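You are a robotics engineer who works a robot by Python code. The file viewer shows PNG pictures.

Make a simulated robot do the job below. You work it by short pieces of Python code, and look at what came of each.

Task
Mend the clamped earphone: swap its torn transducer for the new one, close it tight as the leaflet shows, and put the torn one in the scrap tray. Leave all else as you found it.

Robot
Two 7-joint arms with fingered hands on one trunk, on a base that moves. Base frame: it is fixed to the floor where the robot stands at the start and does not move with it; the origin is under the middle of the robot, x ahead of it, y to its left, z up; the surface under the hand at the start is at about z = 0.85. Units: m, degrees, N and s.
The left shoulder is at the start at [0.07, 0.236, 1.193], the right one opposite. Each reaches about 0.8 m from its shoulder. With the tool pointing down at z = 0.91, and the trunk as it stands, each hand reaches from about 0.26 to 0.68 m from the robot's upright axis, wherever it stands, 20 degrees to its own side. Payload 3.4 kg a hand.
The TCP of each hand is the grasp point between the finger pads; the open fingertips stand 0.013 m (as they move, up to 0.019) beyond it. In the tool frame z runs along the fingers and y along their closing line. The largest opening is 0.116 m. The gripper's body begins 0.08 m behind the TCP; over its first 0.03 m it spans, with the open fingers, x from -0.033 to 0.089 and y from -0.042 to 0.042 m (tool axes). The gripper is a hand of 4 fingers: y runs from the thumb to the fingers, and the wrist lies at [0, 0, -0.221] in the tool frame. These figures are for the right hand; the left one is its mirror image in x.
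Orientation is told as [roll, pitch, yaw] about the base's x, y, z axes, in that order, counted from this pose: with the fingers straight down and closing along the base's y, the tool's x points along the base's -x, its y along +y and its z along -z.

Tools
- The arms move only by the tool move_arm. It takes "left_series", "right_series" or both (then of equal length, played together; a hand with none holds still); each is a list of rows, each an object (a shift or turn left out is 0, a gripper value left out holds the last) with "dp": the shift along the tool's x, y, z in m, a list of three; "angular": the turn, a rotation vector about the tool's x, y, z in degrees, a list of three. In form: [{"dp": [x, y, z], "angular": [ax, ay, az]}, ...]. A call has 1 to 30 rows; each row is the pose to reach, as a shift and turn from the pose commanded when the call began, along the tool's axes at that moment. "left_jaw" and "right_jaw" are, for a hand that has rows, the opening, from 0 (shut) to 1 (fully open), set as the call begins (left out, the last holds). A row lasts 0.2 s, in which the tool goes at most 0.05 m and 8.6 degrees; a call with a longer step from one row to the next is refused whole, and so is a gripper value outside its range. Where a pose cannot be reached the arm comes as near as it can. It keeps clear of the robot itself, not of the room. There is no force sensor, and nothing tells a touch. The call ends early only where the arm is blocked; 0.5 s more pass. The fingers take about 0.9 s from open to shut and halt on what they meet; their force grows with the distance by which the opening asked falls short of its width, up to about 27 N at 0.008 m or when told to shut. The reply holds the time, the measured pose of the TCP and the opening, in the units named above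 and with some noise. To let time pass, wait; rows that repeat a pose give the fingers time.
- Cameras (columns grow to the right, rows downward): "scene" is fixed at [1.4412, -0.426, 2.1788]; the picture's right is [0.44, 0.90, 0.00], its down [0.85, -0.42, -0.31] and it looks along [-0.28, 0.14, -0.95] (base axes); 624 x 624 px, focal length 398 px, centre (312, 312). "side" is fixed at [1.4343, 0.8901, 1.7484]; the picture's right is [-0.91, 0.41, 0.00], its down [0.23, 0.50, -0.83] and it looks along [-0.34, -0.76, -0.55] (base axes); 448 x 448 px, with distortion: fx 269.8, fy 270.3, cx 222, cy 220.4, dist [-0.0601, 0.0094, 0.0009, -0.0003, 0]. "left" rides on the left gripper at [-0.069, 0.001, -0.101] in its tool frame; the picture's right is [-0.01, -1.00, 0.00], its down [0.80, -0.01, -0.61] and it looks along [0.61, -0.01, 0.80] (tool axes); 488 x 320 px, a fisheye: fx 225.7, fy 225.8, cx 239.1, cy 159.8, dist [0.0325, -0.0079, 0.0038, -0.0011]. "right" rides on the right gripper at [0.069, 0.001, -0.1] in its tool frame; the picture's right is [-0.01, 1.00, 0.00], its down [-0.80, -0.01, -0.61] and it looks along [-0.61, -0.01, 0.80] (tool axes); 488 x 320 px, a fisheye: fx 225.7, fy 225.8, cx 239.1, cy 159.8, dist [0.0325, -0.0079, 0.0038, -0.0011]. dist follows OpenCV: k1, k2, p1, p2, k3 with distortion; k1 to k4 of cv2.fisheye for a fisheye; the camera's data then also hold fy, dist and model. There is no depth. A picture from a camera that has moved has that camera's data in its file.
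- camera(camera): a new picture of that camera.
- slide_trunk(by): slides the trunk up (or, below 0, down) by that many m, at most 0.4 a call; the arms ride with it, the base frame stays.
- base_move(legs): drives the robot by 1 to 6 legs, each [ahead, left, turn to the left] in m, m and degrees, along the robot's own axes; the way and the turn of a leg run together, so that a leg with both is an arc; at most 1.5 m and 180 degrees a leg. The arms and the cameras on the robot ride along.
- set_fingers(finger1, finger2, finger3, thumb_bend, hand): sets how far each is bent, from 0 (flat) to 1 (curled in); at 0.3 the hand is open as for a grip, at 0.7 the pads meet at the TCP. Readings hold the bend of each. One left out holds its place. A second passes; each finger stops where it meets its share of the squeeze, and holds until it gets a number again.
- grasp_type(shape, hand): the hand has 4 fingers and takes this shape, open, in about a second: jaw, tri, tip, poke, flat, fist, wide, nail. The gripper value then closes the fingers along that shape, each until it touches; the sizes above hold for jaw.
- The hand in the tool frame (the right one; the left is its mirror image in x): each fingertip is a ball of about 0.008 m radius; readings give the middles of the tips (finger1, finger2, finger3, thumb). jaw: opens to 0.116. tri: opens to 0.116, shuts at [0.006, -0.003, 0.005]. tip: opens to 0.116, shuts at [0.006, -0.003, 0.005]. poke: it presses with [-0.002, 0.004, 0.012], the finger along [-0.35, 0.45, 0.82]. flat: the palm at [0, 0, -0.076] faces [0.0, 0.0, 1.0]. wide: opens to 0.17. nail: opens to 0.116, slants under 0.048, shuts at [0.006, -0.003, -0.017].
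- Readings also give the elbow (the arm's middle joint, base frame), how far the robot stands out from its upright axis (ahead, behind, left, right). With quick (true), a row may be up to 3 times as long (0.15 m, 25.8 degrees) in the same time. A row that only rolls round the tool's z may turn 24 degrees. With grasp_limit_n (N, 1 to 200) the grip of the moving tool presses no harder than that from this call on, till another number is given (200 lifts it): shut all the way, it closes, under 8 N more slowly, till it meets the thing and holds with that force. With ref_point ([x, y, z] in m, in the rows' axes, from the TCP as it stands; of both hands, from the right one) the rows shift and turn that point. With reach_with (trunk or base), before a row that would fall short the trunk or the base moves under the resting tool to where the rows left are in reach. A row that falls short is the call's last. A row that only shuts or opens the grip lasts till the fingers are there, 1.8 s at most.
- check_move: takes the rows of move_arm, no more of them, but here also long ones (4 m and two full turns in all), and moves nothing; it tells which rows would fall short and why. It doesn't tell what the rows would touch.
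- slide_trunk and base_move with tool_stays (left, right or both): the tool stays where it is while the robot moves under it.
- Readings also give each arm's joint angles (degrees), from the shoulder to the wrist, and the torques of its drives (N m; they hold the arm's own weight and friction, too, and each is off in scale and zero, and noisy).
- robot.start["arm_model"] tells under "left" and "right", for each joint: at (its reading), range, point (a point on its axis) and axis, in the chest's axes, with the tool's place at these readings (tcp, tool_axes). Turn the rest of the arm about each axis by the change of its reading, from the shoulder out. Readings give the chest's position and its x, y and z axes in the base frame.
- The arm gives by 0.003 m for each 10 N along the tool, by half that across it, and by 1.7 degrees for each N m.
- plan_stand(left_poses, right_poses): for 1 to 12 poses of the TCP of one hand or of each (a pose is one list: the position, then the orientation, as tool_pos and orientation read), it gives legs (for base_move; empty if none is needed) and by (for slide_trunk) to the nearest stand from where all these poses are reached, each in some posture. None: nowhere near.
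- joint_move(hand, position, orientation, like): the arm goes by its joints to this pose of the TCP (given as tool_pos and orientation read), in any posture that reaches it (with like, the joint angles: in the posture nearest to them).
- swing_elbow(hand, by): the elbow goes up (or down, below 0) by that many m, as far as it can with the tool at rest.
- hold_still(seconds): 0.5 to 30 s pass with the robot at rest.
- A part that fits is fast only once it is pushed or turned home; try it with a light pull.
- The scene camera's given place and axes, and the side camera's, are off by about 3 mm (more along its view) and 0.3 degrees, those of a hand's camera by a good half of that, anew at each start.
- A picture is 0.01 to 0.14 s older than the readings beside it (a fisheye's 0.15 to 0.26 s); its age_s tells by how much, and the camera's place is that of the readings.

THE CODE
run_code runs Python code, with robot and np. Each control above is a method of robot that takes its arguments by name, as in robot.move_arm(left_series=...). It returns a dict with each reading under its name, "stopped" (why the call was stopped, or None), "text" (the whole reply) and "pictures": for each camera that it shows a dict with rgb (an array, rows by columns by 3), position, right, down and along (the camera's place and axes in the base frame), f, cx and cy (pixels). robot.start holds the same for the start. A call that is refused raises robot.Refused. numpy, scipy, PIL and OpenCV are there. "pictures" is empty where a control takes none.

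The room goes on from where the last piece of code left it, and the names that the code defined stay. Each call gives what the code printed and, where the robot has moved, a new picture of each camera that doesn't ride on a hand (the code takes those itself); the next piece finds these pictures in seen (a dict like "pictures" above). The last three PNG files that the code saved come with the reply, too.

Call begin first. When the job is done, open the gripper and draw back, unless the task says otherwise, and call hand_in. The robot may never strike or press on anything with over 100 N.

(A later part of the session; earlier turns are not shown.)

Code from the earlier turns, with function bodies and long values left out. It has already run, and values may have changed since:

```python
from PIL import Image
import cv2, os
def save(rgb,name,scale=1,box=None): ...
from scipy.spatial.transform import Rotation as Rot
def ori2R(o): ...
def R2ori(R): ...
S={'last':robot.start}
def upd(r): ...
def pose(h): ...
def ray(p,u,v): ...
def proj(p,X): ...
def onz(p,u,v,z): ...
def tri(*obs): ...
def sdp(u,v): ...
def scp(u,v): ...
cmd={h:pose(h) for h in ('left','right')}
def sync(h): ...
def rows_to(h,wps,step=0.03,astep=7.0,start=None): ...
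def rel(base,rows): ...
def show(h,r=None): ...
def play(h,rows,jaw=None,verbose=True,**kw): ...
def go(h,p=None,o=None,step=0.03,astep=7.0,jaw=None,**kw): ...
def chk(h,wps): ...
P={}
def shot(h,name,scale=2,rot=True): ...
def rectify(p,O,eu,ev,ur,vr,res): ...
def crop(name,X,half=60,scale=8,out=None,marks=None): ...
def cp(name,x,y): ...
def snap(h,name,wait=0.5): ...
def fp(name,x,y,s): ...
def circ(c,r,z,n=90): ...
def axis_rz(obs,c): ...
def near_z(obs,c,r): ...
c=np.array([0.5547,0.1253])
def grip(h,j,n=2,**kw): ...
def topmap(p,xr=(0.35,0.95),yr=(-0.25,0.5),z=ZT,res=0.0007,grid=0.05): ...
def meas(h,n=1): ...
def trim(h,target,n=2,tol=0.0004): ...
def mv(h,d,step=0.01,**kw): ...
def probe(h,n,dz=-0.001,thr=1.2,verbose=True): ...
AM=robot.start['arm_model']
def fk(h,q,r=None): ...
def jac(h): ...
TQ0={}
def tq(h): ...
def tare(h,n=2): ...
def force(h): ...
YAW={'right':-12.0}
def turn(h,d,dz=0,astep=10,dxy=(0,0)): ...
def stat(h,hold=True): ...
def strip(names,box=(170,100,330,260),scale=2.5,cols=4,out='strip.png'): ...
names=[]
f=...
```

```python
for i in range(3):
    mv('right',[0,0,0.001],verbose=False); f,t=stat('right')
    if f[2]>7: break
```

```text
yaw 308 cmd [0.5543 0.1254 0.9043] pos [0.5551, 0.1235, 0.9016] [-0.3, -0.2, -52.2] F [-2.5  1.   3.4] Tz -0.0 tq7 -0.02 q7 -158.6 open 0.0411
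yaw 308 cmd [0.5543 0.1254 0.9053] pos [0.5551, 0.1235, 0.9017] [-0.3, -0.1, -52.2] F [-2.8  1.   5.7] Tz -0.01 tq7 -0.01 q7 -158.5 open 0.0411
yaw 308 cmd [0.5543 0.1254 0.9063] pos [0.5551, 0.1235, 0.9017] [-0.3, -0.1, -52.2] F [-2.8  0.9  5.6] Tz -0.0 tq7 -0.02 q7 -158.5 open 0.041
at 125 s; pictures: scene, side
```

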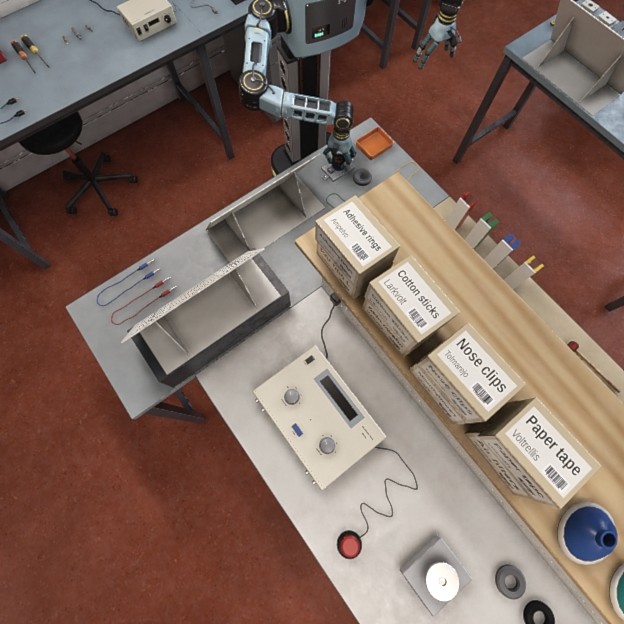

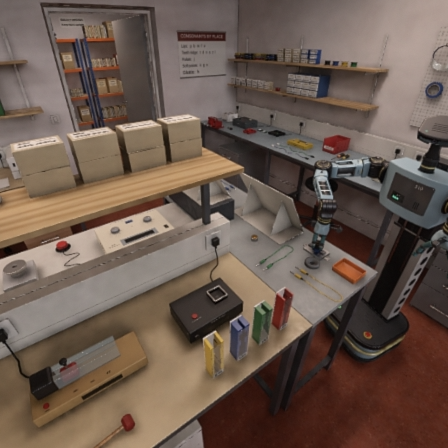

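```python
mv('right',[0.0004,-0.0005,-0.004],verbose=False); stat('right')
grip('right',0.62,n=2)
turn('right',-160,astep=20); turn('right',-160,astep=20,dxy=(0.0008,0.0003))
trim('right',[0.5553,0.1252,0.9018]); tare('right'); snap('right','c4',0)
grip('right',0.0,n=3); stat('right'); snap('right','c5',0)
names=['c3','c4','c5']
f=force('right')[0]; tot=320
for i in range(13):
    dz=np.clip((3.5-f[2])*0.00025,-0.001,0.001)
    turn('right',25 if i<12 else 20,dz=dz,dxy=-f[:2]*0.00007); f,t=stat('right'); tot+=25 if i<12 else 20
    snap('right','v%d'%i,0); names.append('v%d'%i)
    if abs(t)>0.5 or np.linalg.norm(f)>20 or pose('right')[0][2]>0.9065: break
print(tot)
strip(names,cols=4,scale=2)
```

```text
yaw 308 cmd [0.5547 0.1249 0.9023] pos [0.5551, 0.1235, 0.9014] [-0.2, -0.2, -52.2] F [-2.5  1.8 -0.8] Tz -0.0 tq7 -0.02 q7 -158.6 open 0.0414
jaw 0.62 open 0.0715 bend [0.45, 0.45, 0.45, 0.46] tips [[0.0189, 0.0437, 0.0045], [-0.0194, 0.0443, 0.0034], [-0.0187, -0.0458, 0.0045], [0.0186, -0.0444, 0.0042]] pos [0.5529, 0.1253, 0.9007] [-0.1, 0.0, -52.1] None
right t 133.4 pos [0.5543, 0.1251, 0.9012] ori [-0.2, 0.1, -11.7] open 0.071 q [70.3, 36.3, -78.9, 95.1, -105.9, 90.7, 159.0] stop None
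jaw 0.0 open 0.0397 bend [0.56, 0.56, 0.58, 0.56] tips [[0.0184, 0.0293, 0.0046], [-0.0186, 0.028, 0.0043], [-0.0187, -0.0247, 0.0043], [0.0183, -0.0261, 0.0038]] pos [0.5559, 0.1236, 0.9009] [0.1, 0.0, -12.0] None
yaw -12 cmd [0.5552 0.125  0.9019] pos [0.5559, 0.1236, 0.9009] [0.1, 0.0, -12.1] F [-1.4  0.2  1.3] Tz -0.04 tq7 0.03 q7 159.3 open 0.0397
yaw 13 cmd [0.5553 0.125  0.9024] pos [0.5564, 0.1243, 0.9009] [0.3, 0.1, 12.7] F [-1.5  0.2  3.8] Tz 0.02 tq7 -0.03 q7 134.5 open 0.0397
yaw 38 cmd [0.5554 0.125  0.9023] pos [0.5556, 0.1252, 0.9018] [0.2, 0.0, 38.1] F [ 0.3 -0.2  7.1] Tz 0.02 tq7 -0.04 q7 109.4 open 0.0397
yaw 63 cmd [0.5553 0.125  0.9014] pos [0.5565, 0.1262, 0.9013] [0.2, 0.0, 63.0] F [-1.6 -2.   4.6] Tz 0.03 tq7 -0.05 q7 84.8 open 0.0397
yaw 88 cmd [0.5554 0.1251 0.9012] pos [0.5561, 0.1269, 0.9012] [0.2, -0.1, 88.1] F [-1.5 -2.1  4.8] Tz -0.02 tq7 0.01 q7 59.9 open 0.0397
yaw 113 cmd [0.5556 0.1253 0.9008] pos [0.5556, 0.1273, 0.9013] [-0.1, -0.1, 113.1] F [-1.1 -2.5  1.7] Tz 0.04 tq7 -0.06 q7 35.2 open 0.04
yaw 138 cmd [0.5556 0.1254 0.9013] pos [0.5551, 0.1273, 0.9025] [-0.1, -0.1, 138.0] F [ 1.5 -3.1  1.5] Tz 0.02 tq7 -0.04 q7 10.4 open 0.04
yaw 163 cmd [0.5555 0.1256 0.9018] pos [0.5546, 0.1272, 0.9027] [0.1, -0.3, 163.0] F [ 3.5 -4.   3.7] Tz 0.02 tq7 -0.04 q7 -14.8 open 0.04
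yaw 188 cmd [0.5553 0.1259 0.9017] pos [0.5552, 0.1277, 0.9026] [0.0, -0.1, -171.9] F [ 3.4 -1.5  3.9] Tz 0.04 tq7 -0.06 q7 -39.3 open 0.0403
yaw 213 cmd [0.555  0.126  0.9016] pos [0.555, 0.1273, 0.9027] [-0.1, -0.2, -147.1] F [ 3.5 -0.8  3.9] Tz 0.04 tq7 -0.06 q7 -64.1 open 0.0403
yaw 238 cmd [0.5548 0.1261 0.9015] pos [0.5537, 0.1256, 0.902] [-0.2, -0.2, -122.1] F [ 4.2 -0.3  2.1] Tz 0.03 tq7 -0.05 q7 -89.2 open 0.0403
yaw 263 cmd [0.5545 0.1261 0.9019] pos [0.5538, 0.1253, 0.9022] [-0.3, -0.3, -97.1] F [2.5 2.2 3.4] Tz 0.03 tq7 -0.05 q7 -114.1 open 0.0403
yaw 288 cmd [0.5543 0.126  0.9019] pos [0.5543, 0.126, 0.9015] [-0.1, 0.1, -71.7] F [0.6 1.3 3.9] Tz -0.0 tq7 -0.02 q7 -139.1 open 0.0403
yaw 308 cmd [0.5543 0.1259 0.9018] pos [0.5547, 0.1259, 0.9015] [-0.1, 0.1, -52.1] F [1.8 3.9 1.8] Tz 0.01 tq7 -0.03 q7 -159.1 open 0.0403
640
at 162 s; pictures: scene, side, strip.png
```

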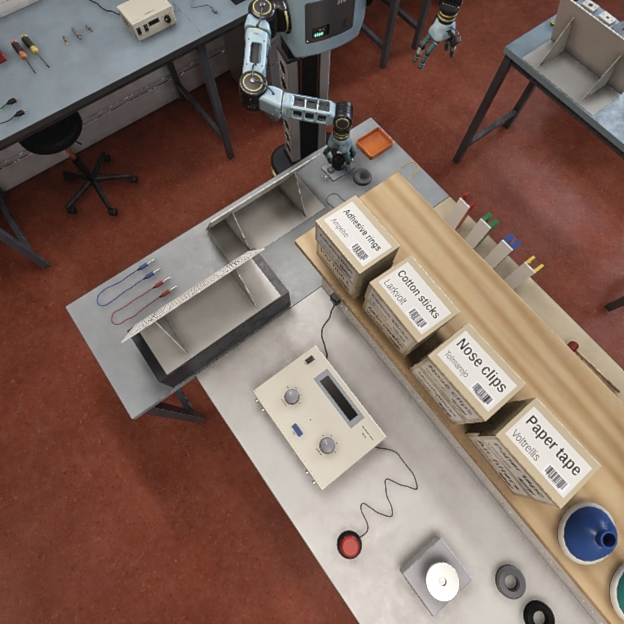

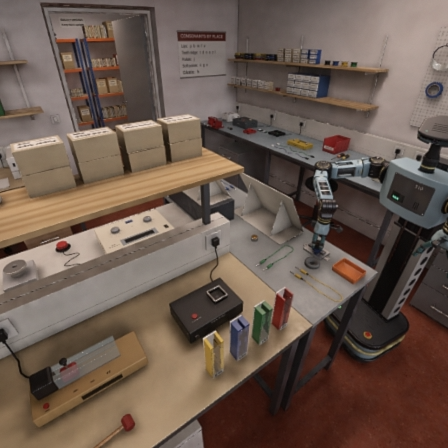

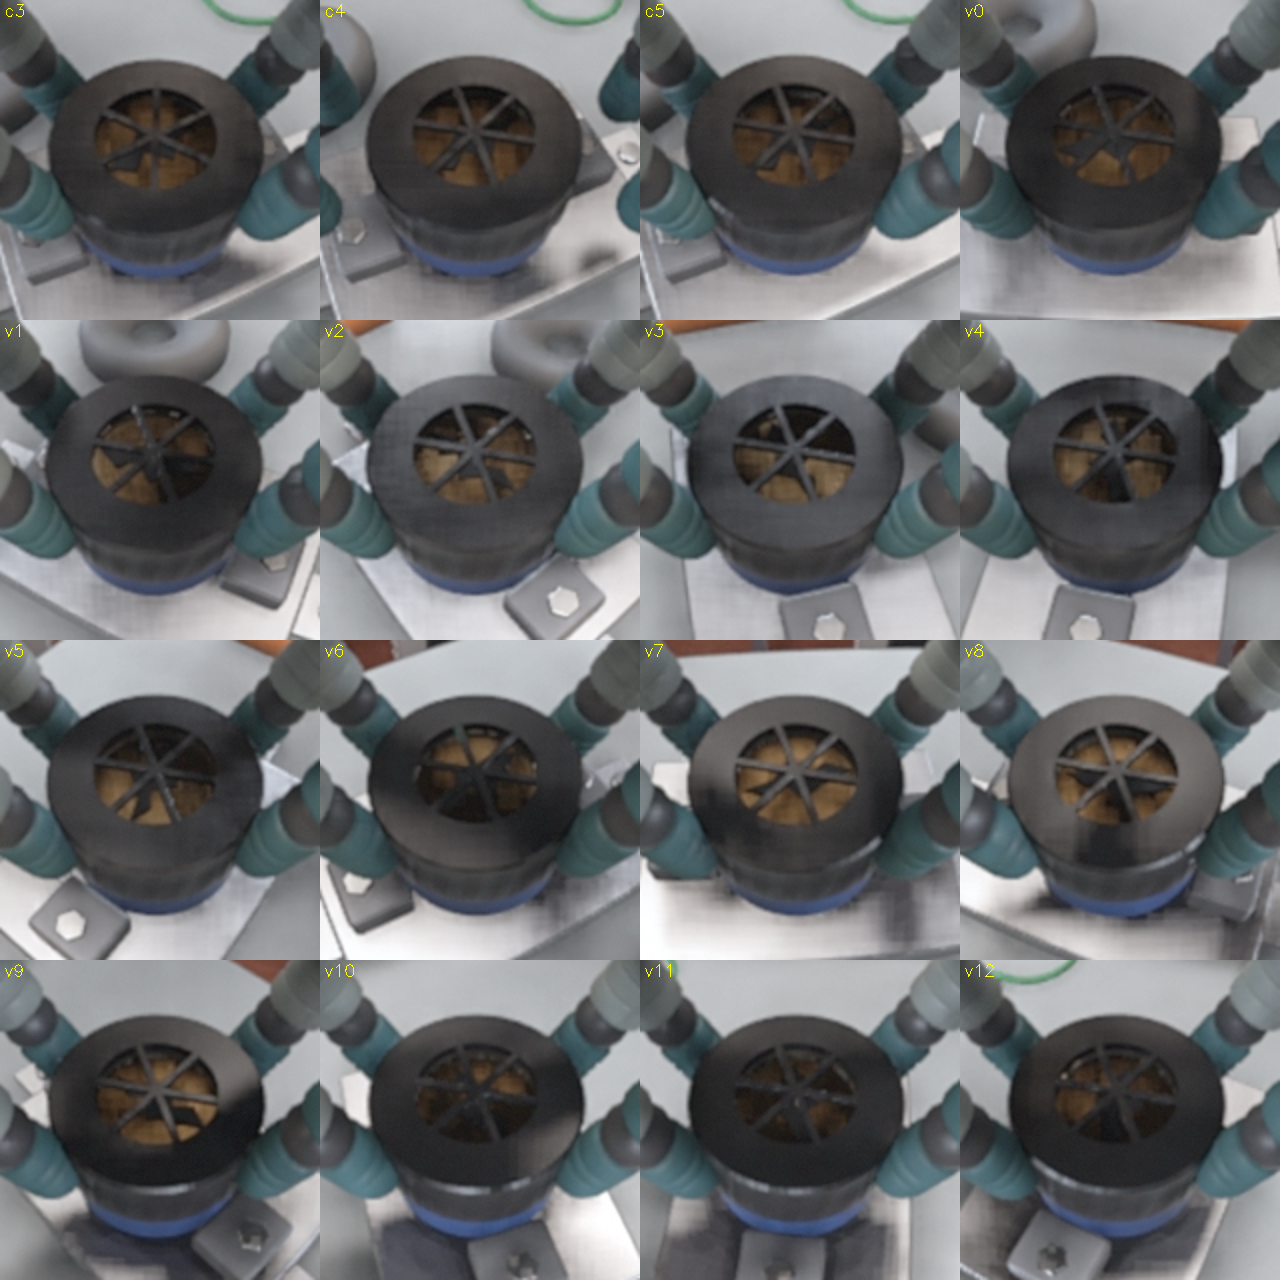

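```python
for i in range(4):
    mv('right',[0,0,0.001],verbose=False); f,t=stat('right')
    if f[2]>7: break
```

```text
yaw 308 cmd [0.5543 0.1259 0.9028] pos [0.5547, 0.1259, 0.9016] [-0.2, 0.2, -52.1] F [2.2 3.2 3.8] Tz 0.01 tq7 -0.04 q7 -159.1 open 0.0403
yaw 308 cmd [0.5543 0.1259 0.9038] pos [0.5546, 0.1259, 0.9017] [-0.2, 0.1, -52.1] F [-0.1  3.1  8.5] Tz 0.0 tq7 -0.03 q7 -158.8 open 0.0403
at 164 s; pictures: scene, side
```

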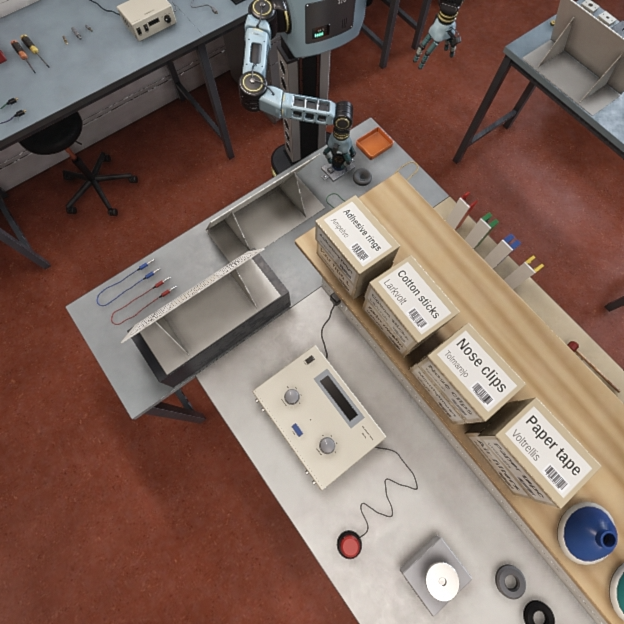

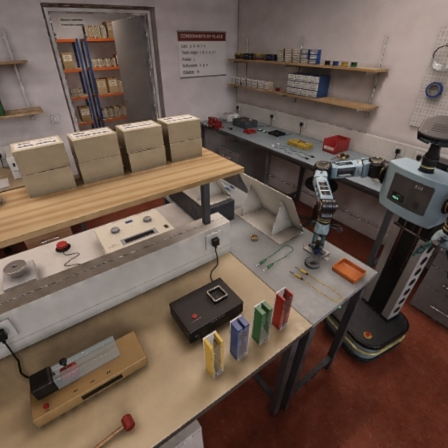

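```python
mv('right',[0,-0.0005,-0.0025],verbose=False); stat('right')
grip('right',0.7,n=2)
mv('right',[0,0,0.04],step=0.015)
turn('right',-150,astep=20); turn('right',-147,astep=20)
def sideview(name):
    go('right',[0.50,0.112,0.95],[0,-15,11],jaw=1.0)
    go('right',[0.505,0.113,0.905],[0,-35,11]); snap('right',name)
def back_from_side(z=0.945,yaw=11,jaw=None):
    go('right',[0.50,0.112,0.95],[0,-15,11])
    go('right',[c[0],c[1],z],[0,0,yaw],jaw=jaw); YAW['right']=yaw
sideview('c6')
mk=[(circ(c,0.028,0.906),(255,0,0)),(circ(c,0.0285,0.887),(0,255,0)),(np.array([[0.5632,0.0853,0.878],[0.5485,0.1648,0.8778]]),(255,0,0))]
a=crop('c1',[c[0],c[1],0.89],60,6,marks=mk); b=crop('c6',[c[0],c[1],0.89],60,6,marks=mk)
save(np.hstack([a,b]),'cmp.png')
```

```text
yaw 308 cmd [0.5543 0.1254 0.9013] pos [0.5546, 0.1258, 0.9015] [-0.1, 0.2, -52.2] F [0.3 0.7 1.6] Tz -0.03 tq7 0.0 q7 -159.0 open 0.0401
jaw 0.7 open 0.0819 bend [0.42, 0.42, 0.42, 0.42] tips [[0.0191, 0.0492, 0.0046], [-0.0192, 0.0482, 0.0051], [-0.0189, -0.0488, 0.0054], [0.0186, -0.0488, 0.0056]] pos [0.5549, 0.1274, 0.9013] [0.0, 0.3, -52.2] None
right t 169.3 pos [0.5542, 0.1267, 0.9418] ori [0.0, 0.4, -52.2] open 0.0819 q [85.6, 37.8, -91.4, 97.0, -93.9, 86.0, -158.3] stop None
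right t 175.0 pos [0.4992, 0.1121, 0.9514] ori [0.1, -15.1, 10.9] open 0.1154 q [73.9, 53.5, -81.6, 126.2, -113.8, 84.4, 151.5] stop None
right t 176.6 pos [0.5041, 0.1118, 0.9064] ori [0.2, -35.1, 10.5] open 0.1154 q [65.2, 59.9, -91.6, 135.4, -149.2, 70.7, 164.6] stop None
at 177 s; pictures: scene, side, c1_c.png, c6_c.png, cmp.png
```

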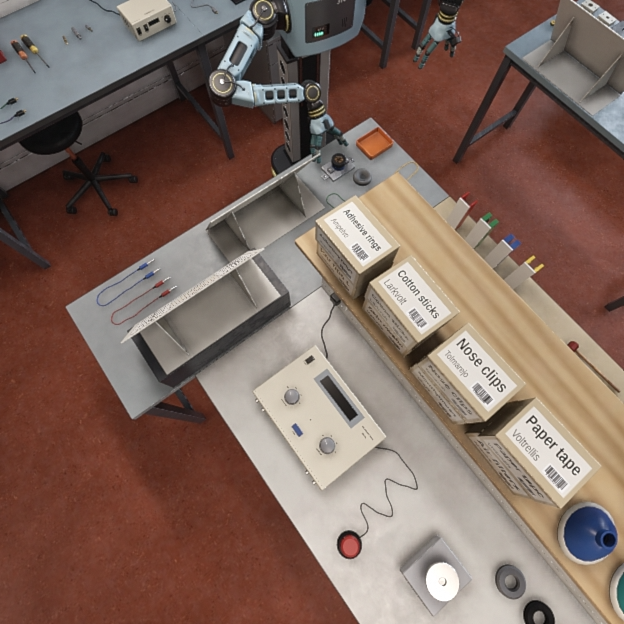

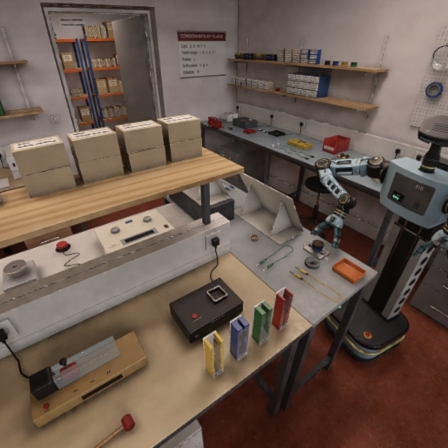

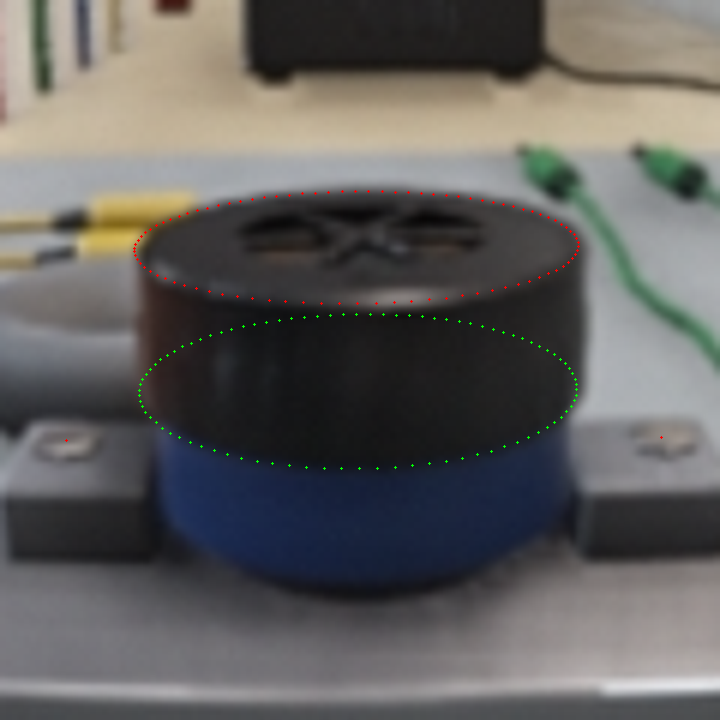

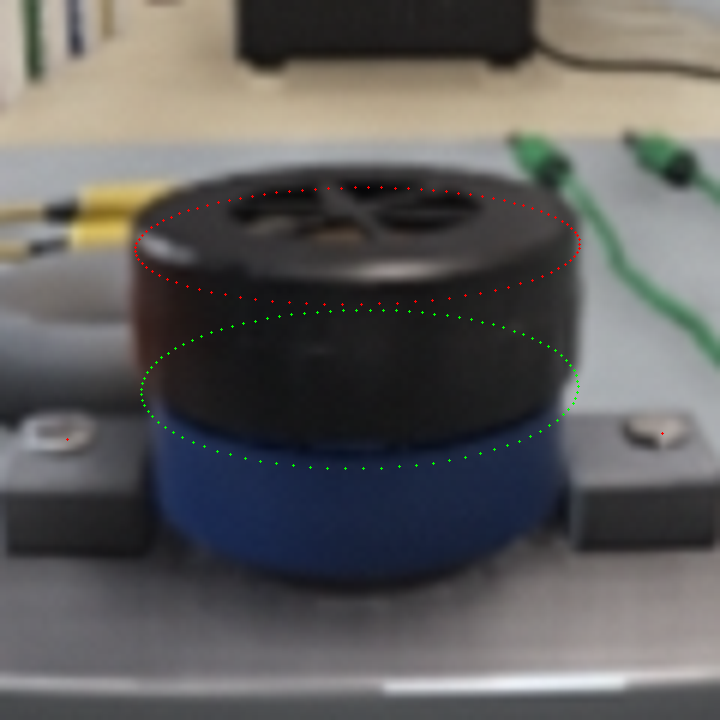

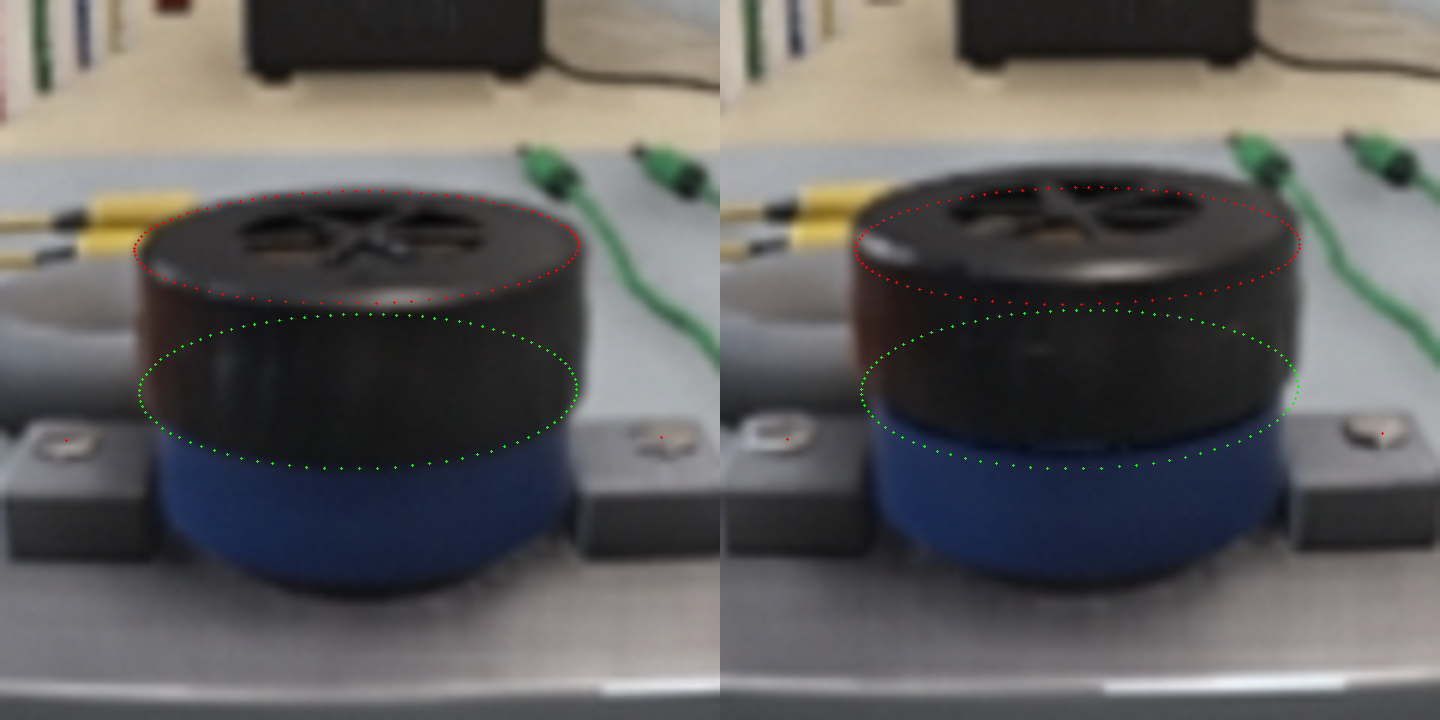

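```python
back_from_side(0.945,-12,0.65)
go('right',[c[0],c[1],0.903],step=0.012)
trim('right',[0.5552,0.1252,0.903]); tare('right')
grip('right',0.0,n=3); stat('right'); snap('right','c7',0)
names=['c7']
f=force('right')[0]; z0=pose('right')[0][2]
for i in range(13):
    dz=np.clip((4.5-f[2])*0.00025,-0.001,0.001)
    d=25 if i<12 else 20
    turn('right',d,dz=dz,dxy=-f[:2]*0.00007); f,t=stat('right'); tot+=d
    snap('right','w%d'%i,0); names.append('w%d'%i)
    if abs(t)>0.5 or np.linalg.norm(f)>20 or pose('right')[0][2]>z0+0.0045: break
print(tot)
strip(names,cols=4,scale=2)
```

```text
right t 178.4 pos [0.4992, 0.1116, 0.9494] ori [0.0, -15.2, 10.9] open 0.1154 q [75.1, 53.5, -82.8, 126.3, -113.4, 84.0, 151.8] stop None
right t 179.8 pos [0.5533, 0.125, 0.945] ori [0.1, 0.0, -12.0] open 0.0719 q [76.5, 37.4, -79.8, 97.2, -100.4, 93.0, 160.6] stop None
right t 181.2 pos [0.5551, 0.1249, 0.9011] ori [0.1, 0.0, -11.9] open 0.0765 q [73.0, 36.7, -83.1, 95.0, -103.9, 87.5, 159.7] stop None
right t 182.5 pos [0.5555, 0.1262, 0.9044] ori [0.2, -0.1, -11.9] open 0.0765 q [73.1, 36.8, -83.0, 95.2, -103.8, 87.7, 159.8] stop None
jaw 0.0 open 0.0391 bend [0.56, 0.56, 0.57, 0.57] tips [[0.019, 0.0298, 0.0051], [-0.0186, 0.028, 0.0048], [-0.0195, -0.0273, 0.0052], [0.0188, -0.0257, 0.0036]] pos [0.5546, 0.1248, 0.9028] [0.2, -0.1, -12.0] None
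yaw -12 cmd [0.5544 0.1253 0.9048] pos [0.5546, 0.1249, 0.9028] [0.2, -0.1, -12.0] F [0.3 0.5 1.7] Tz 0.02 tq7 -0.03 q7 159.9 open 0.0391
yaw 13 cmd [0.5544 0.1253 0.9055] pos [0.555, 0.1249, 0.903] [0.2, 0.0, 12.8] F [-0.9  0.5  4.1] Tz 0.0 tq7 -0.01 q7 135.2 open 0.0389
yaw 38 cmd [0.5544 0.1252 0.9056] pos [0.5551, 0.1256, 0.9025] [0.2, 0.0, 38.0] F [0.1 2.4 4. ] Tz 0.03 tq7 -0.04 q7 110.0 open 0.0389
yaw 63 cmd [0.5544 0.1251 0.9057] pos [0.5552, 0.1258, 0.9027] [0.2, -0.1, 62.9] F [-3.2  0.6  6.7] Tz 0.04 tq7 -0.05 q7 85.4 open 0.0389
yaw 88 cmd [0.5547 0.125  0.9052] pos [0.5558, 0.1261, 0.9039] [0.2, 0.0, 88.1] F [-0.6 -0.1  4.1] Tz -0.0 tq7 -0.01 q7 60.2 open 0.0389
yaw 113 cmd [0.5547 0.125  0.9053] pos [0.5557, 0.1264, 0.904] [0.2, 0.0, 113.1] F [-0.2 -0.2  3.6] Tz -0.0 tq7 -0.01 q7 35.4 open 0.0389
yaw 138 cmd [0.5547 0.125  0.9055] pos [0.5554, 0.1266, 0.9041] [0.1, -0.1, 137.9] F [-1.2 -2.4  4.2] Tz 0.05 tq7 -0.06 q7 10.9 open 0.039
yaw 163 cmd [0.5548 0.1252 0.9056] pos [0.5553, 0.1261, 0.9033] [0.1, -0.2, 163.3] F [ 0.9 -3.3  4.2] Tz 0.03 tq7 -0.05 q7 -14.5 open 0.039
yaw 188 cmd [0.5547 0.1254 0.9057] pos [0.555, 0.1261, 0.9033] [-0.1, 0.0, -172.0] F [ 1.4 -2.2  1.9] Tz 0.03 tq7 -0.05 q7 -39.2 open 0.039
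yaw 213 cmd [0.5546 0.1256 0.9063] pos [0.5548, 0.126, 0.9036] [0.0, -0.2, -147.2] F [ 1.1 -0.4  7. ] Tz 0.02 tq7 -0.04 q7 -63.6 open 0.0391
yaw 238 cmd [0.5546 0.1256 0.9057] pos [0.5543, 0.1251, 0.9037] [-0.1, -0.2, -121.9] F [ 4.  -0.5  4.6] Tz 0.03 tq7 -0.05 q7 -89.0 open 0.0391
yaw 263 cmd [0.5543 0.1257 0.9057] pos [0.5543, 0.1249, 0.9039] [-0.1, -0.2, -97.0] F [1.8 2.4 4.1] Tz 0.03 tq7 -0.05 q7 -113.9 open 0.0384
yaw 288 cmd [0.5542 0.1255 0.9058] pos [0.5543, 0.1246, 0.9041] [-0.3, 0.1, -72.1] F [ 0.6 -0.3  7. ] Tz 0.03 tq7 -0.05 q7 -138.7 open 0.0384
yaw 308 cmd [0.5541 0.1255 0.9051] pos [0.5542, 0.1259, 0.9051] [-0.2, 0.2, -51.7] F [-1.7  1.2  4.4] Tz 0.03 tq7 -0.05 q7 -158.9 open 0.0385
960
at 210 s; pictures: scene, side, strip.png
```

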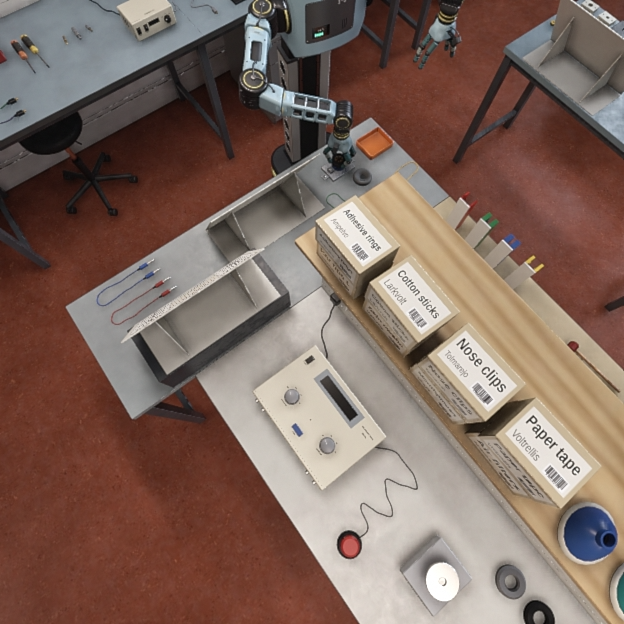

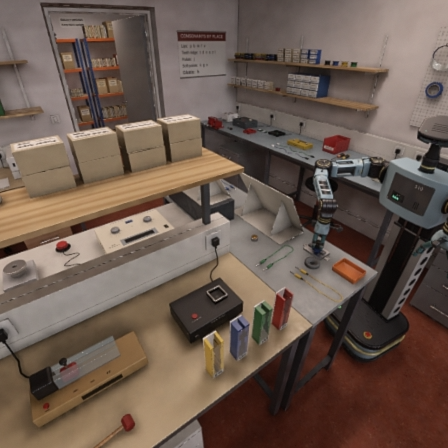

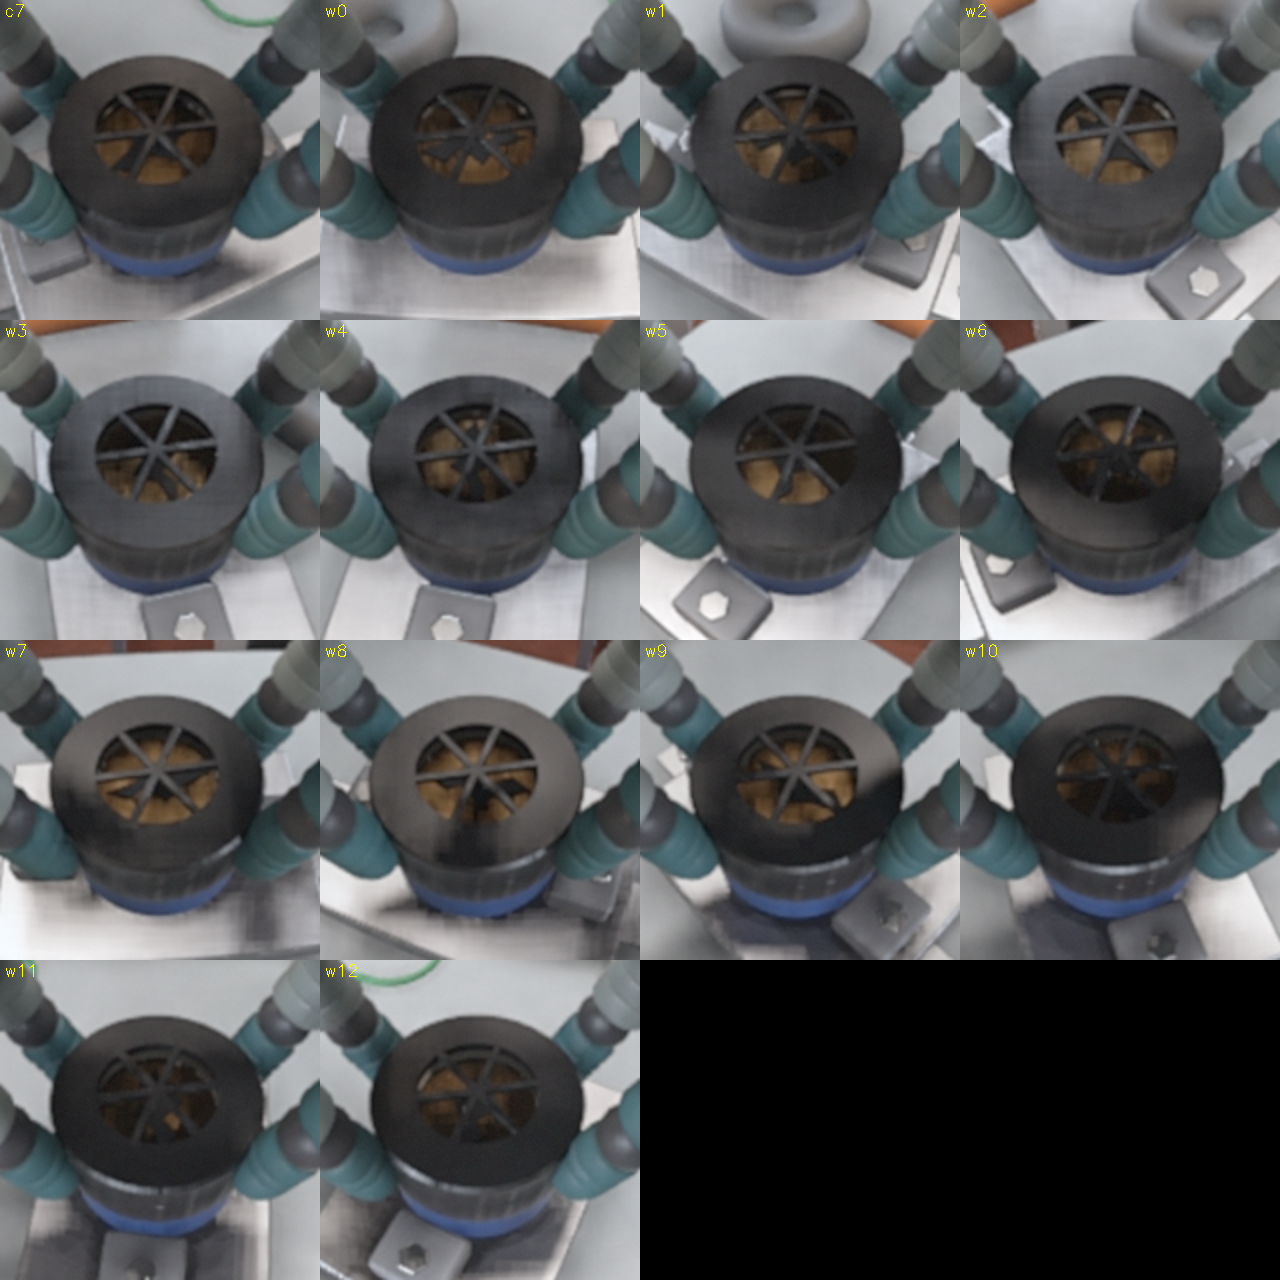

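```python
def regrip(z,back=-320):
    f=force('right')[0]
    mv('right',[0,0,-f[2]*0.0003],verbose=False)
    grip('right',0.62,n=2)
    turn('right',back/2,astep=20); turn('right',back/2,astep=20)
    trim('right',[0.5550,0.1252,z]); tare('right')
    grip('right',0.0,n=3); stat('right')
regrip(0.9045)
snap('right','c8',0)
names=['c8']
f=force('right')[0]; z0=pose('right')[0][2]
for i in range(13):
    dz=np.clip((4.5-f[2])*0.00025,-0.001,0.001)
    d=25 if i<12 else 20
    turn('right',d,dz=dz,dxy=-f[:2]*0.00007); f,t=stat('right'); tot+=d
    snap('right','x%d'%i,0); names.append('x%d'%i)
    if abs(t)>0.5 or np.linalg.norm(f)>20 or pose('right')[0][2]>z0+0.0045: break
print(tot)
strip(names,cols=4,scale=2)
```

```text
jaw 0.62 open 0.0724 bend [0.45, 0.45, 0.45, 0.45] tips [[0.0194, 0.044, 0.0057], [-0.0195, 0.0439, 0.0051], [-0.0185, -0.0446, 0.0055], [0.0177, -0.0437, 0.0046]] pos [0.5538, 0.1264, 0.905] [-0.2, 0.1, -51.8] None
right t 217.8 pos [0.5549, 0.125, 0.9045] ori [0.1, 0.1, -12.2] open 0.0725 q [72.5, 36.9, -81.8, 95.2, -104.0, 88.5, 159.7] stop None
jaw 0.0 open 0.0402 bend [0.56, 0.56, 0.58, 0.56] tips [[0.0194, 0.0287, 0.0039], [-0.0193, 0.0279, 0.0052], [-0.0187, -0.0257, 0.0033], [0.0195, -0.0262, 0.0039]] pos [0.5549, 0.1243, 0.9031] [0.3, 0.0, -11.9] None
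yaw -12 cmd [0.5544 0.1248 0.9045] pos [0.5549, 0.1243, 0.9031] [0.3, 0.0, -11.9] F [-0.2  0.   2.3] Tz -0.05 tq7 0.04 q7 159.6 open 0.0402
yaw 13 cmd [0.5544 0.1248 0.9051] pos [0.5553, 0.1245, 0.9033] [0.4, 0.1, 13.4] F [-2.4 -2.6  4.3] Tz 0.03 tq7 -0.04 q7 134.5 open 0.0402
yaw 38 cmd [0.5546 0.125  0.9051] pos [0.5567, 0.1258, 0.9035] [0.2, 0.0, 38.3] F [-2.3 -2.   4.2] Tz 0.02 tq7 -0.03 q7 109.8 open 0.0404
yaw 63 cmd [0.5548 0.1251 0.9052] pos [0.556, 0.1266, 0.9036] [0.4, -0.2, 62.9] F [-0.6 -0.1  1.3] Tz 0.02 tq7 -0.03 q7 85.0 open 0.0404
yaw 88 cmd [0.5548 0.1251 0.906 ] pos [0.5557, 0.127, 0.9038] [0.1, 0.0, 88.1] F [-1.5 -3.2  6. ] Tz 0.03 tq7 -0.04 q7 60.3 open 0.0404
yaw 113 cmd [0.5549 0.1254 0.9056] pos [0.5554, 0.1264, 0.9054] [-0.1, -0.2, 112.8] F [-0.9 -1.5  0.1] Tz -0.01 tq7 0.0 q7 35.7 open 0.0402
yaw 138 cmd [0.555  0.1255 0.9066] pos [0.5547, 0.1265, 0.9067] [0.0, 0.2, 137.8] F [ 0.6 -0.6  0.4] Tz -0.0 tq7 -0.01 q7 11.1 open 0.0402
yaw 163 cmd [0.5549 0.1255 0.9076] pos [0.5549, 0.1267, 0.9074] [0.2, 0.0, 163.0] F [ 0.7 -0.   0. ] Tz -0.04 tq7 0.02 q7 -14.3 open 0.0402
yaw 188 cmd [0.5549 0.1255 0.9086] pos [0.5558, 0.1264, 0.9077] [-0.1, 0.3, -172.1] F [0.9 0.1 0.2] Tz -0.03 tq7 0.01 q7 -39.0 open 0.0401
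1160
at 236 s; pictures: scene, side, strip.png
```

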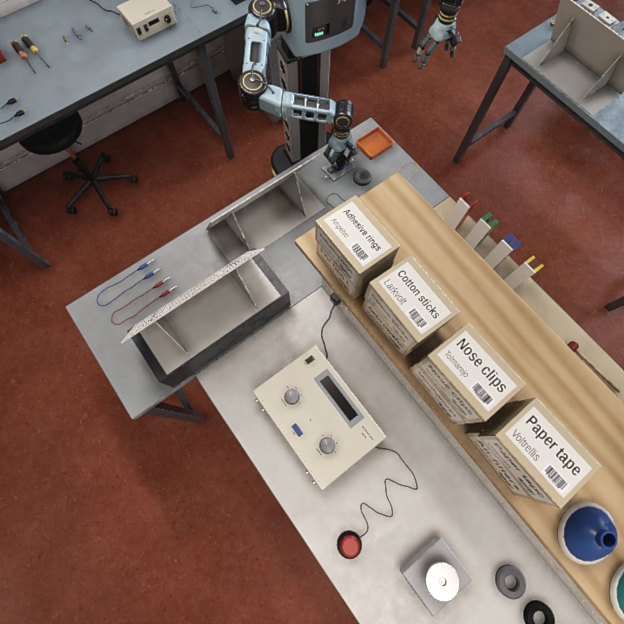

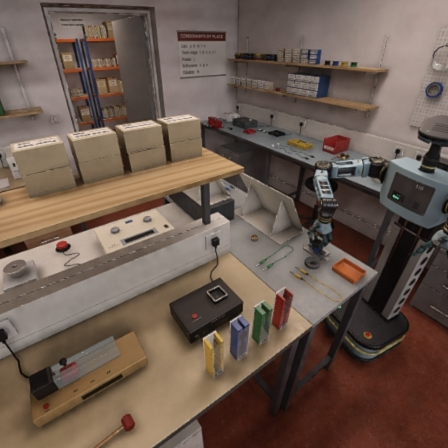

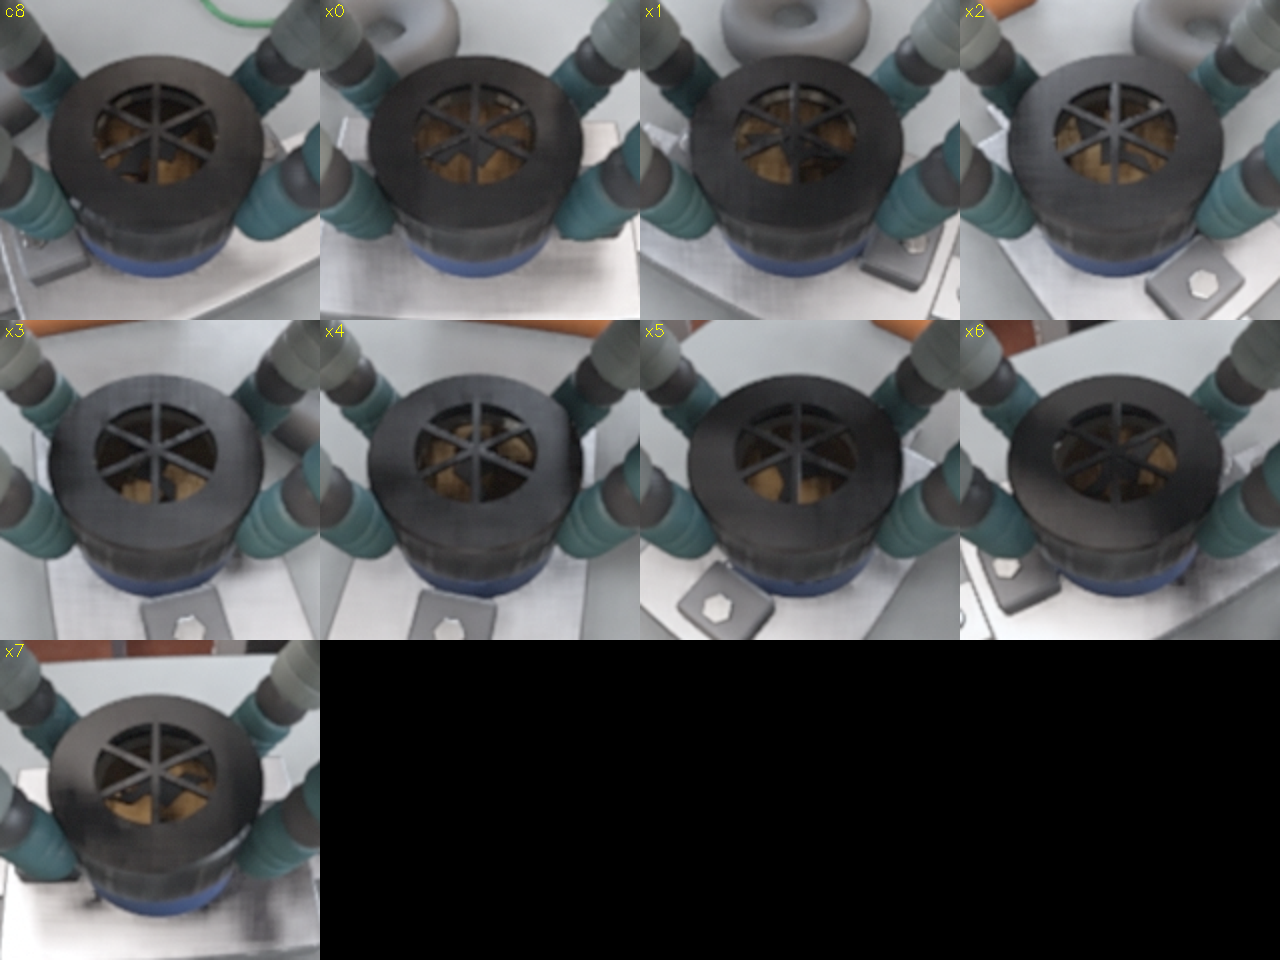

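```python
for i in range(4):
    mv('right',[0,0,0.004],step=0.004,verbose=False); f,t=stat('right')
    if np.linalg.norm(f)>6: break
else:
    mv('right',[0,0,0.025],step=0.008)
    snap('right','y0')
    turn('right',11-188,astep=15)
    go('right',[0.476,0.108,0.95],step=0.02)
    snap('right','y1')
    go('right',[0.476,0.108,0.872],step=0.012)
    snap('right','y2')
    save(np.vstack([P[k]['rgb'][::-1,::-1] for k in ('y0','y1','y2')]),'g.png',1.6)
```

```text
yaw 188 cmd [0.5549 0.1255 0.9126] pos [0.5554, 0.126, 0.9118] [-0.1, 0.3, -172.1] F [0.8 0.1 0.1] Tz -0.02 tq7 0.0 q7 -38.8 open 0.0402
yaw 188 cmd [0.5549 0.1255 0.9166] pos [0.5554, 0.1269, 0.9158] [-0.1, 0.3, -172.1] F [ 1.1  0.2 -0. ] Tz -0.02 tq7 0.0 q7 -38.7 open 0.0402
yaw 188 cmd [0.5549 0.1255 0.9206] pos [0.5542, 0.1255, 0.9187] [-0.1, 0.3, -172.1] F [1.1 0.2 0.2] Tz 0.0 tq7 -0.02 q7 -38.7 open 0.0402
yaw 188 cmd [0.5549 0.1255 0.9246] pos [0.5541, 0.1258, 0.9252] [-0.1, 0.3, -172.1] F [1.  0.  0.2] Tz -0.01 tq7 -0.01 q7 -38.7 open 0.0402
right t 242.9 pos [0.5561, 0.1252, 0.9494] ori [-0.2, 0.3, -172.1] open 0.0401 q [84.5, 38.0, -89.0, 97.2, -94.8, 87.8, -38.6] stop None
right t 248.2 pos [0.4769, 0.1082, 0.95] ori [-0.1, -0.1, 11.0] open 0.0402 q [78.6, 48.9, -84.7, 118.0, -98.2, 90.6, 147.6] stop None
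right t 250.8 pos [0.4761, 0.1079, 0.872] ori [-0.1, 0.0, 11.1] open 0.0401 q [70.8, 47.3, -89.9, 113.7, -107.7, 82.6, 146.5] stop None
at 251 s; pictures: scene, side, g.png
```

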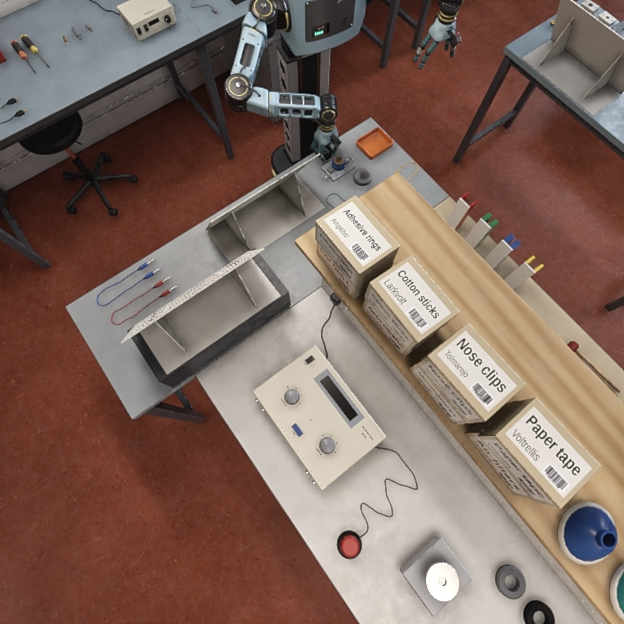

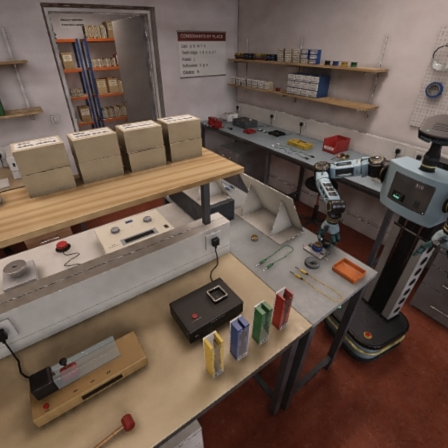

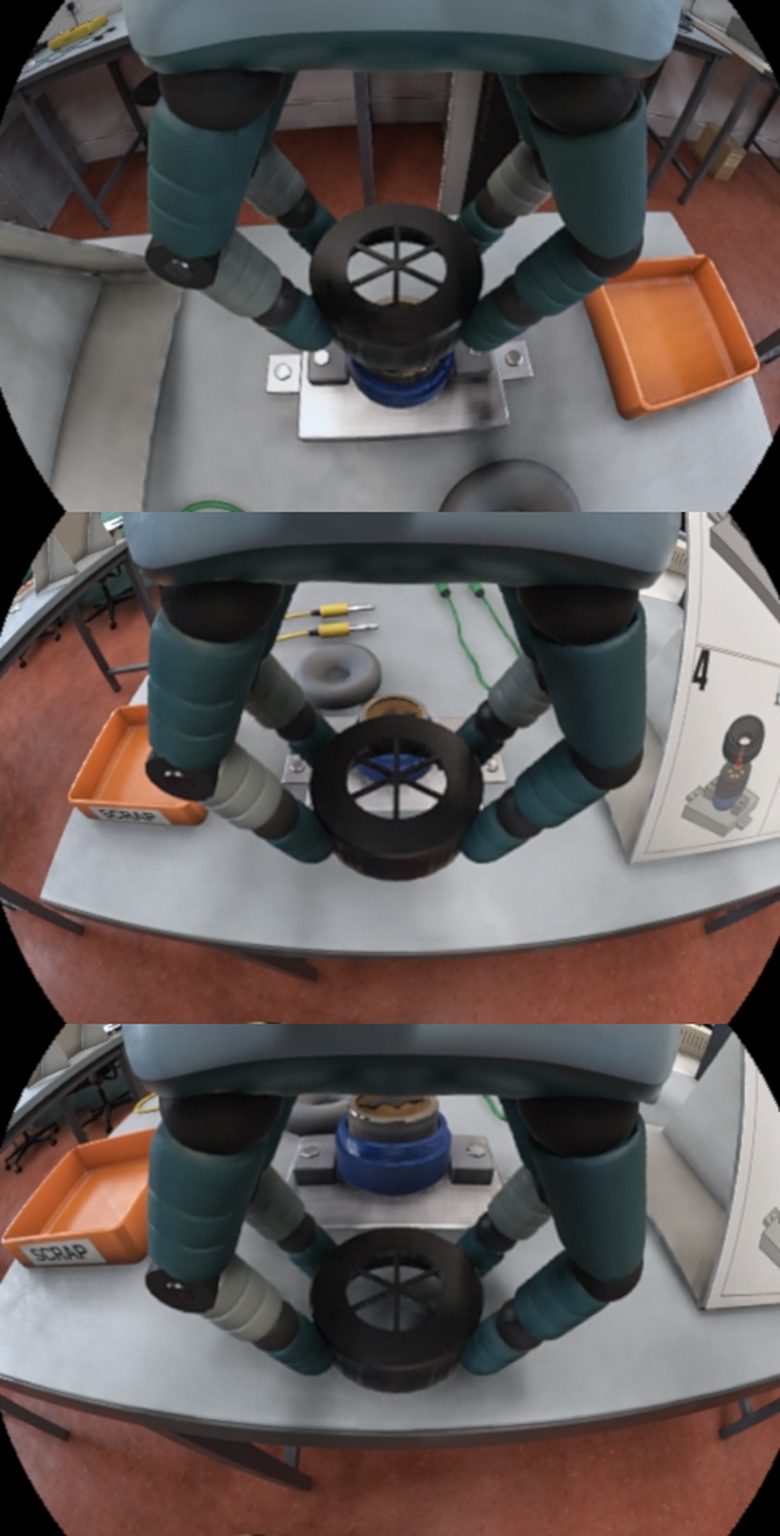

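```python
def touch(h,n,dz=-0.001,thr=2.0):
    for i in range(n):
        mv(h,[0,0,dz],verbose=False); f,t=stat(h)
        if f[2]<-thr: return True
    return False
mv('right',[0,0,-0.004]); tare('right')
print(touch('right',8))
CAP_PUT=pose('right')[0].copy()
mv('right',[0,0,0.0007],verbose=False)
grip('right',0.6,n=3)
snap('right','y3')
go('right',[0.476,0.108,0.95],step=0.015)
snap('right','y4')
go('right',[c[0],c[1],0.935],step=0.02); snap('right','d0')
go('right',[0.51,0.114,0.95],[0,-15,11],jaw=1.0)
go('right',[0.515,0.115,0.912],[0,-33,11]); snap('right','d1')
save(np.vstack([P[k]['rgb'][::-1,::-1] for k in ('y3','y4')]),'g.png',1.6)
crop('d0',[c[0],c[1],0.89],55,8); crop('d1',[c[0],c[1],0.888],55,8);
```

```text
right t 252.3 pos [0.4756, 0.1072, 0.8675] ori [-0.1, 0.0, 11.1] open 0.0401 q [70.4, 47.3, -90.1, 113.4, -108.2, 82.2, 146.3] stop None
yaw 11 cmd [0.476 0.108 0.867] pos [0.4759, 0.1079, 0.8666] [-0.1, 0.0, 11.1] F [-0.1 -0.1  0.2] Tz 0.0 tq7 0.0 q7 146.3 open 0.0401
yaw 11 cmd [0.476 0.108 0.866] pos [0.4756, 0.108, 0.8652] [-0.1, 0.0, 11.1] F [-0.2 -0.1  0.3] Tz 0.01 tq7 -0.01 q7 146.3 open 0.0401
yaw 11 cmd [0.476 0.108 0.865] pos [0.477, 0.1085, 0.8642] [-0.1, 0.0, 11.1] F [-0.1  0.2 -0.1] Tz -0.01 tq7 0.01 q7 146.3 open 0.0401
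yaw 11 cmd [0.476 0.108 0.864] pos [0.477, 0.1085, 0.8642] [-0.1, 0.0, 11.1] F [-0.   0.1  0. ] Tz -0.01 tq7 0.01 q7 146.3 open 0.0401
yaw 11 cmd [0.476 0.108 0.863] pos [0.4761, 0.1085, 0.8635] [-0.1, -0.1, 11.0] F [-0.4  0.2 -1.3] Tz 0.01 tq7 -0.01 q7 146.4 open 0.0402
yaw 11 cmd [0.476 0.108 0.862] pos [0.4762, 0.1084, 0.8633] [0.0, -0.1, 11.1] F [ 0.7 -0.4 -3.6] Tz 0.01 tq7 -0.01 q7 146.1 open 0.0402
True
jaw 0.6 open 0.0711 bend [0.44, 0.45, 0.44, 0.46] tips [[0.0188, 0.0448, 0.0049], [-0.0199, 0.0446, 0.0052], [-0.0189, -0.045, 0.0049], [0.0188, -0.0434, 0.0052]] pos [0.477, 0.1081, 0.8634] [-0.1, 0.0, 11.1] None
right t 267.4 pos [0.4764, 0.1076, 0.9487] ori [-0.1, 0.0, 11.1] open 0.0687 q [78.6, 49.0, -84.5, 118.1, -98.1, 90.8, 147.6] stop None
right t 269.5 pos [0.5568, 0.1241, 0.9352] ori [-0.1, 0.1, 11.1] open 0.0687 q [78.6, 37.1, -84.7, 95.8, -99.1, 89.5, 137.2] stop None
right t 271.3 pos [0.5108, 0.1141, 0.9488] ori [-0.2, -15.0, 11.2] open 0.1161 q [79.4, 52.3, -87.7, 123.4, -112.1, 81.2, 151.3] stop None
right t 272.6 pos [0.5165, 0.1144, 0.9117] ori [0.0, -32.9, 10.9] open 0.1161 q [70.0, 57.8, -93.7, 132.2, -143.8, 70.1, 163.3] stop None
at 273 s; pictures: scene, side, g.png, d0_c.png, d1_c.png
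```

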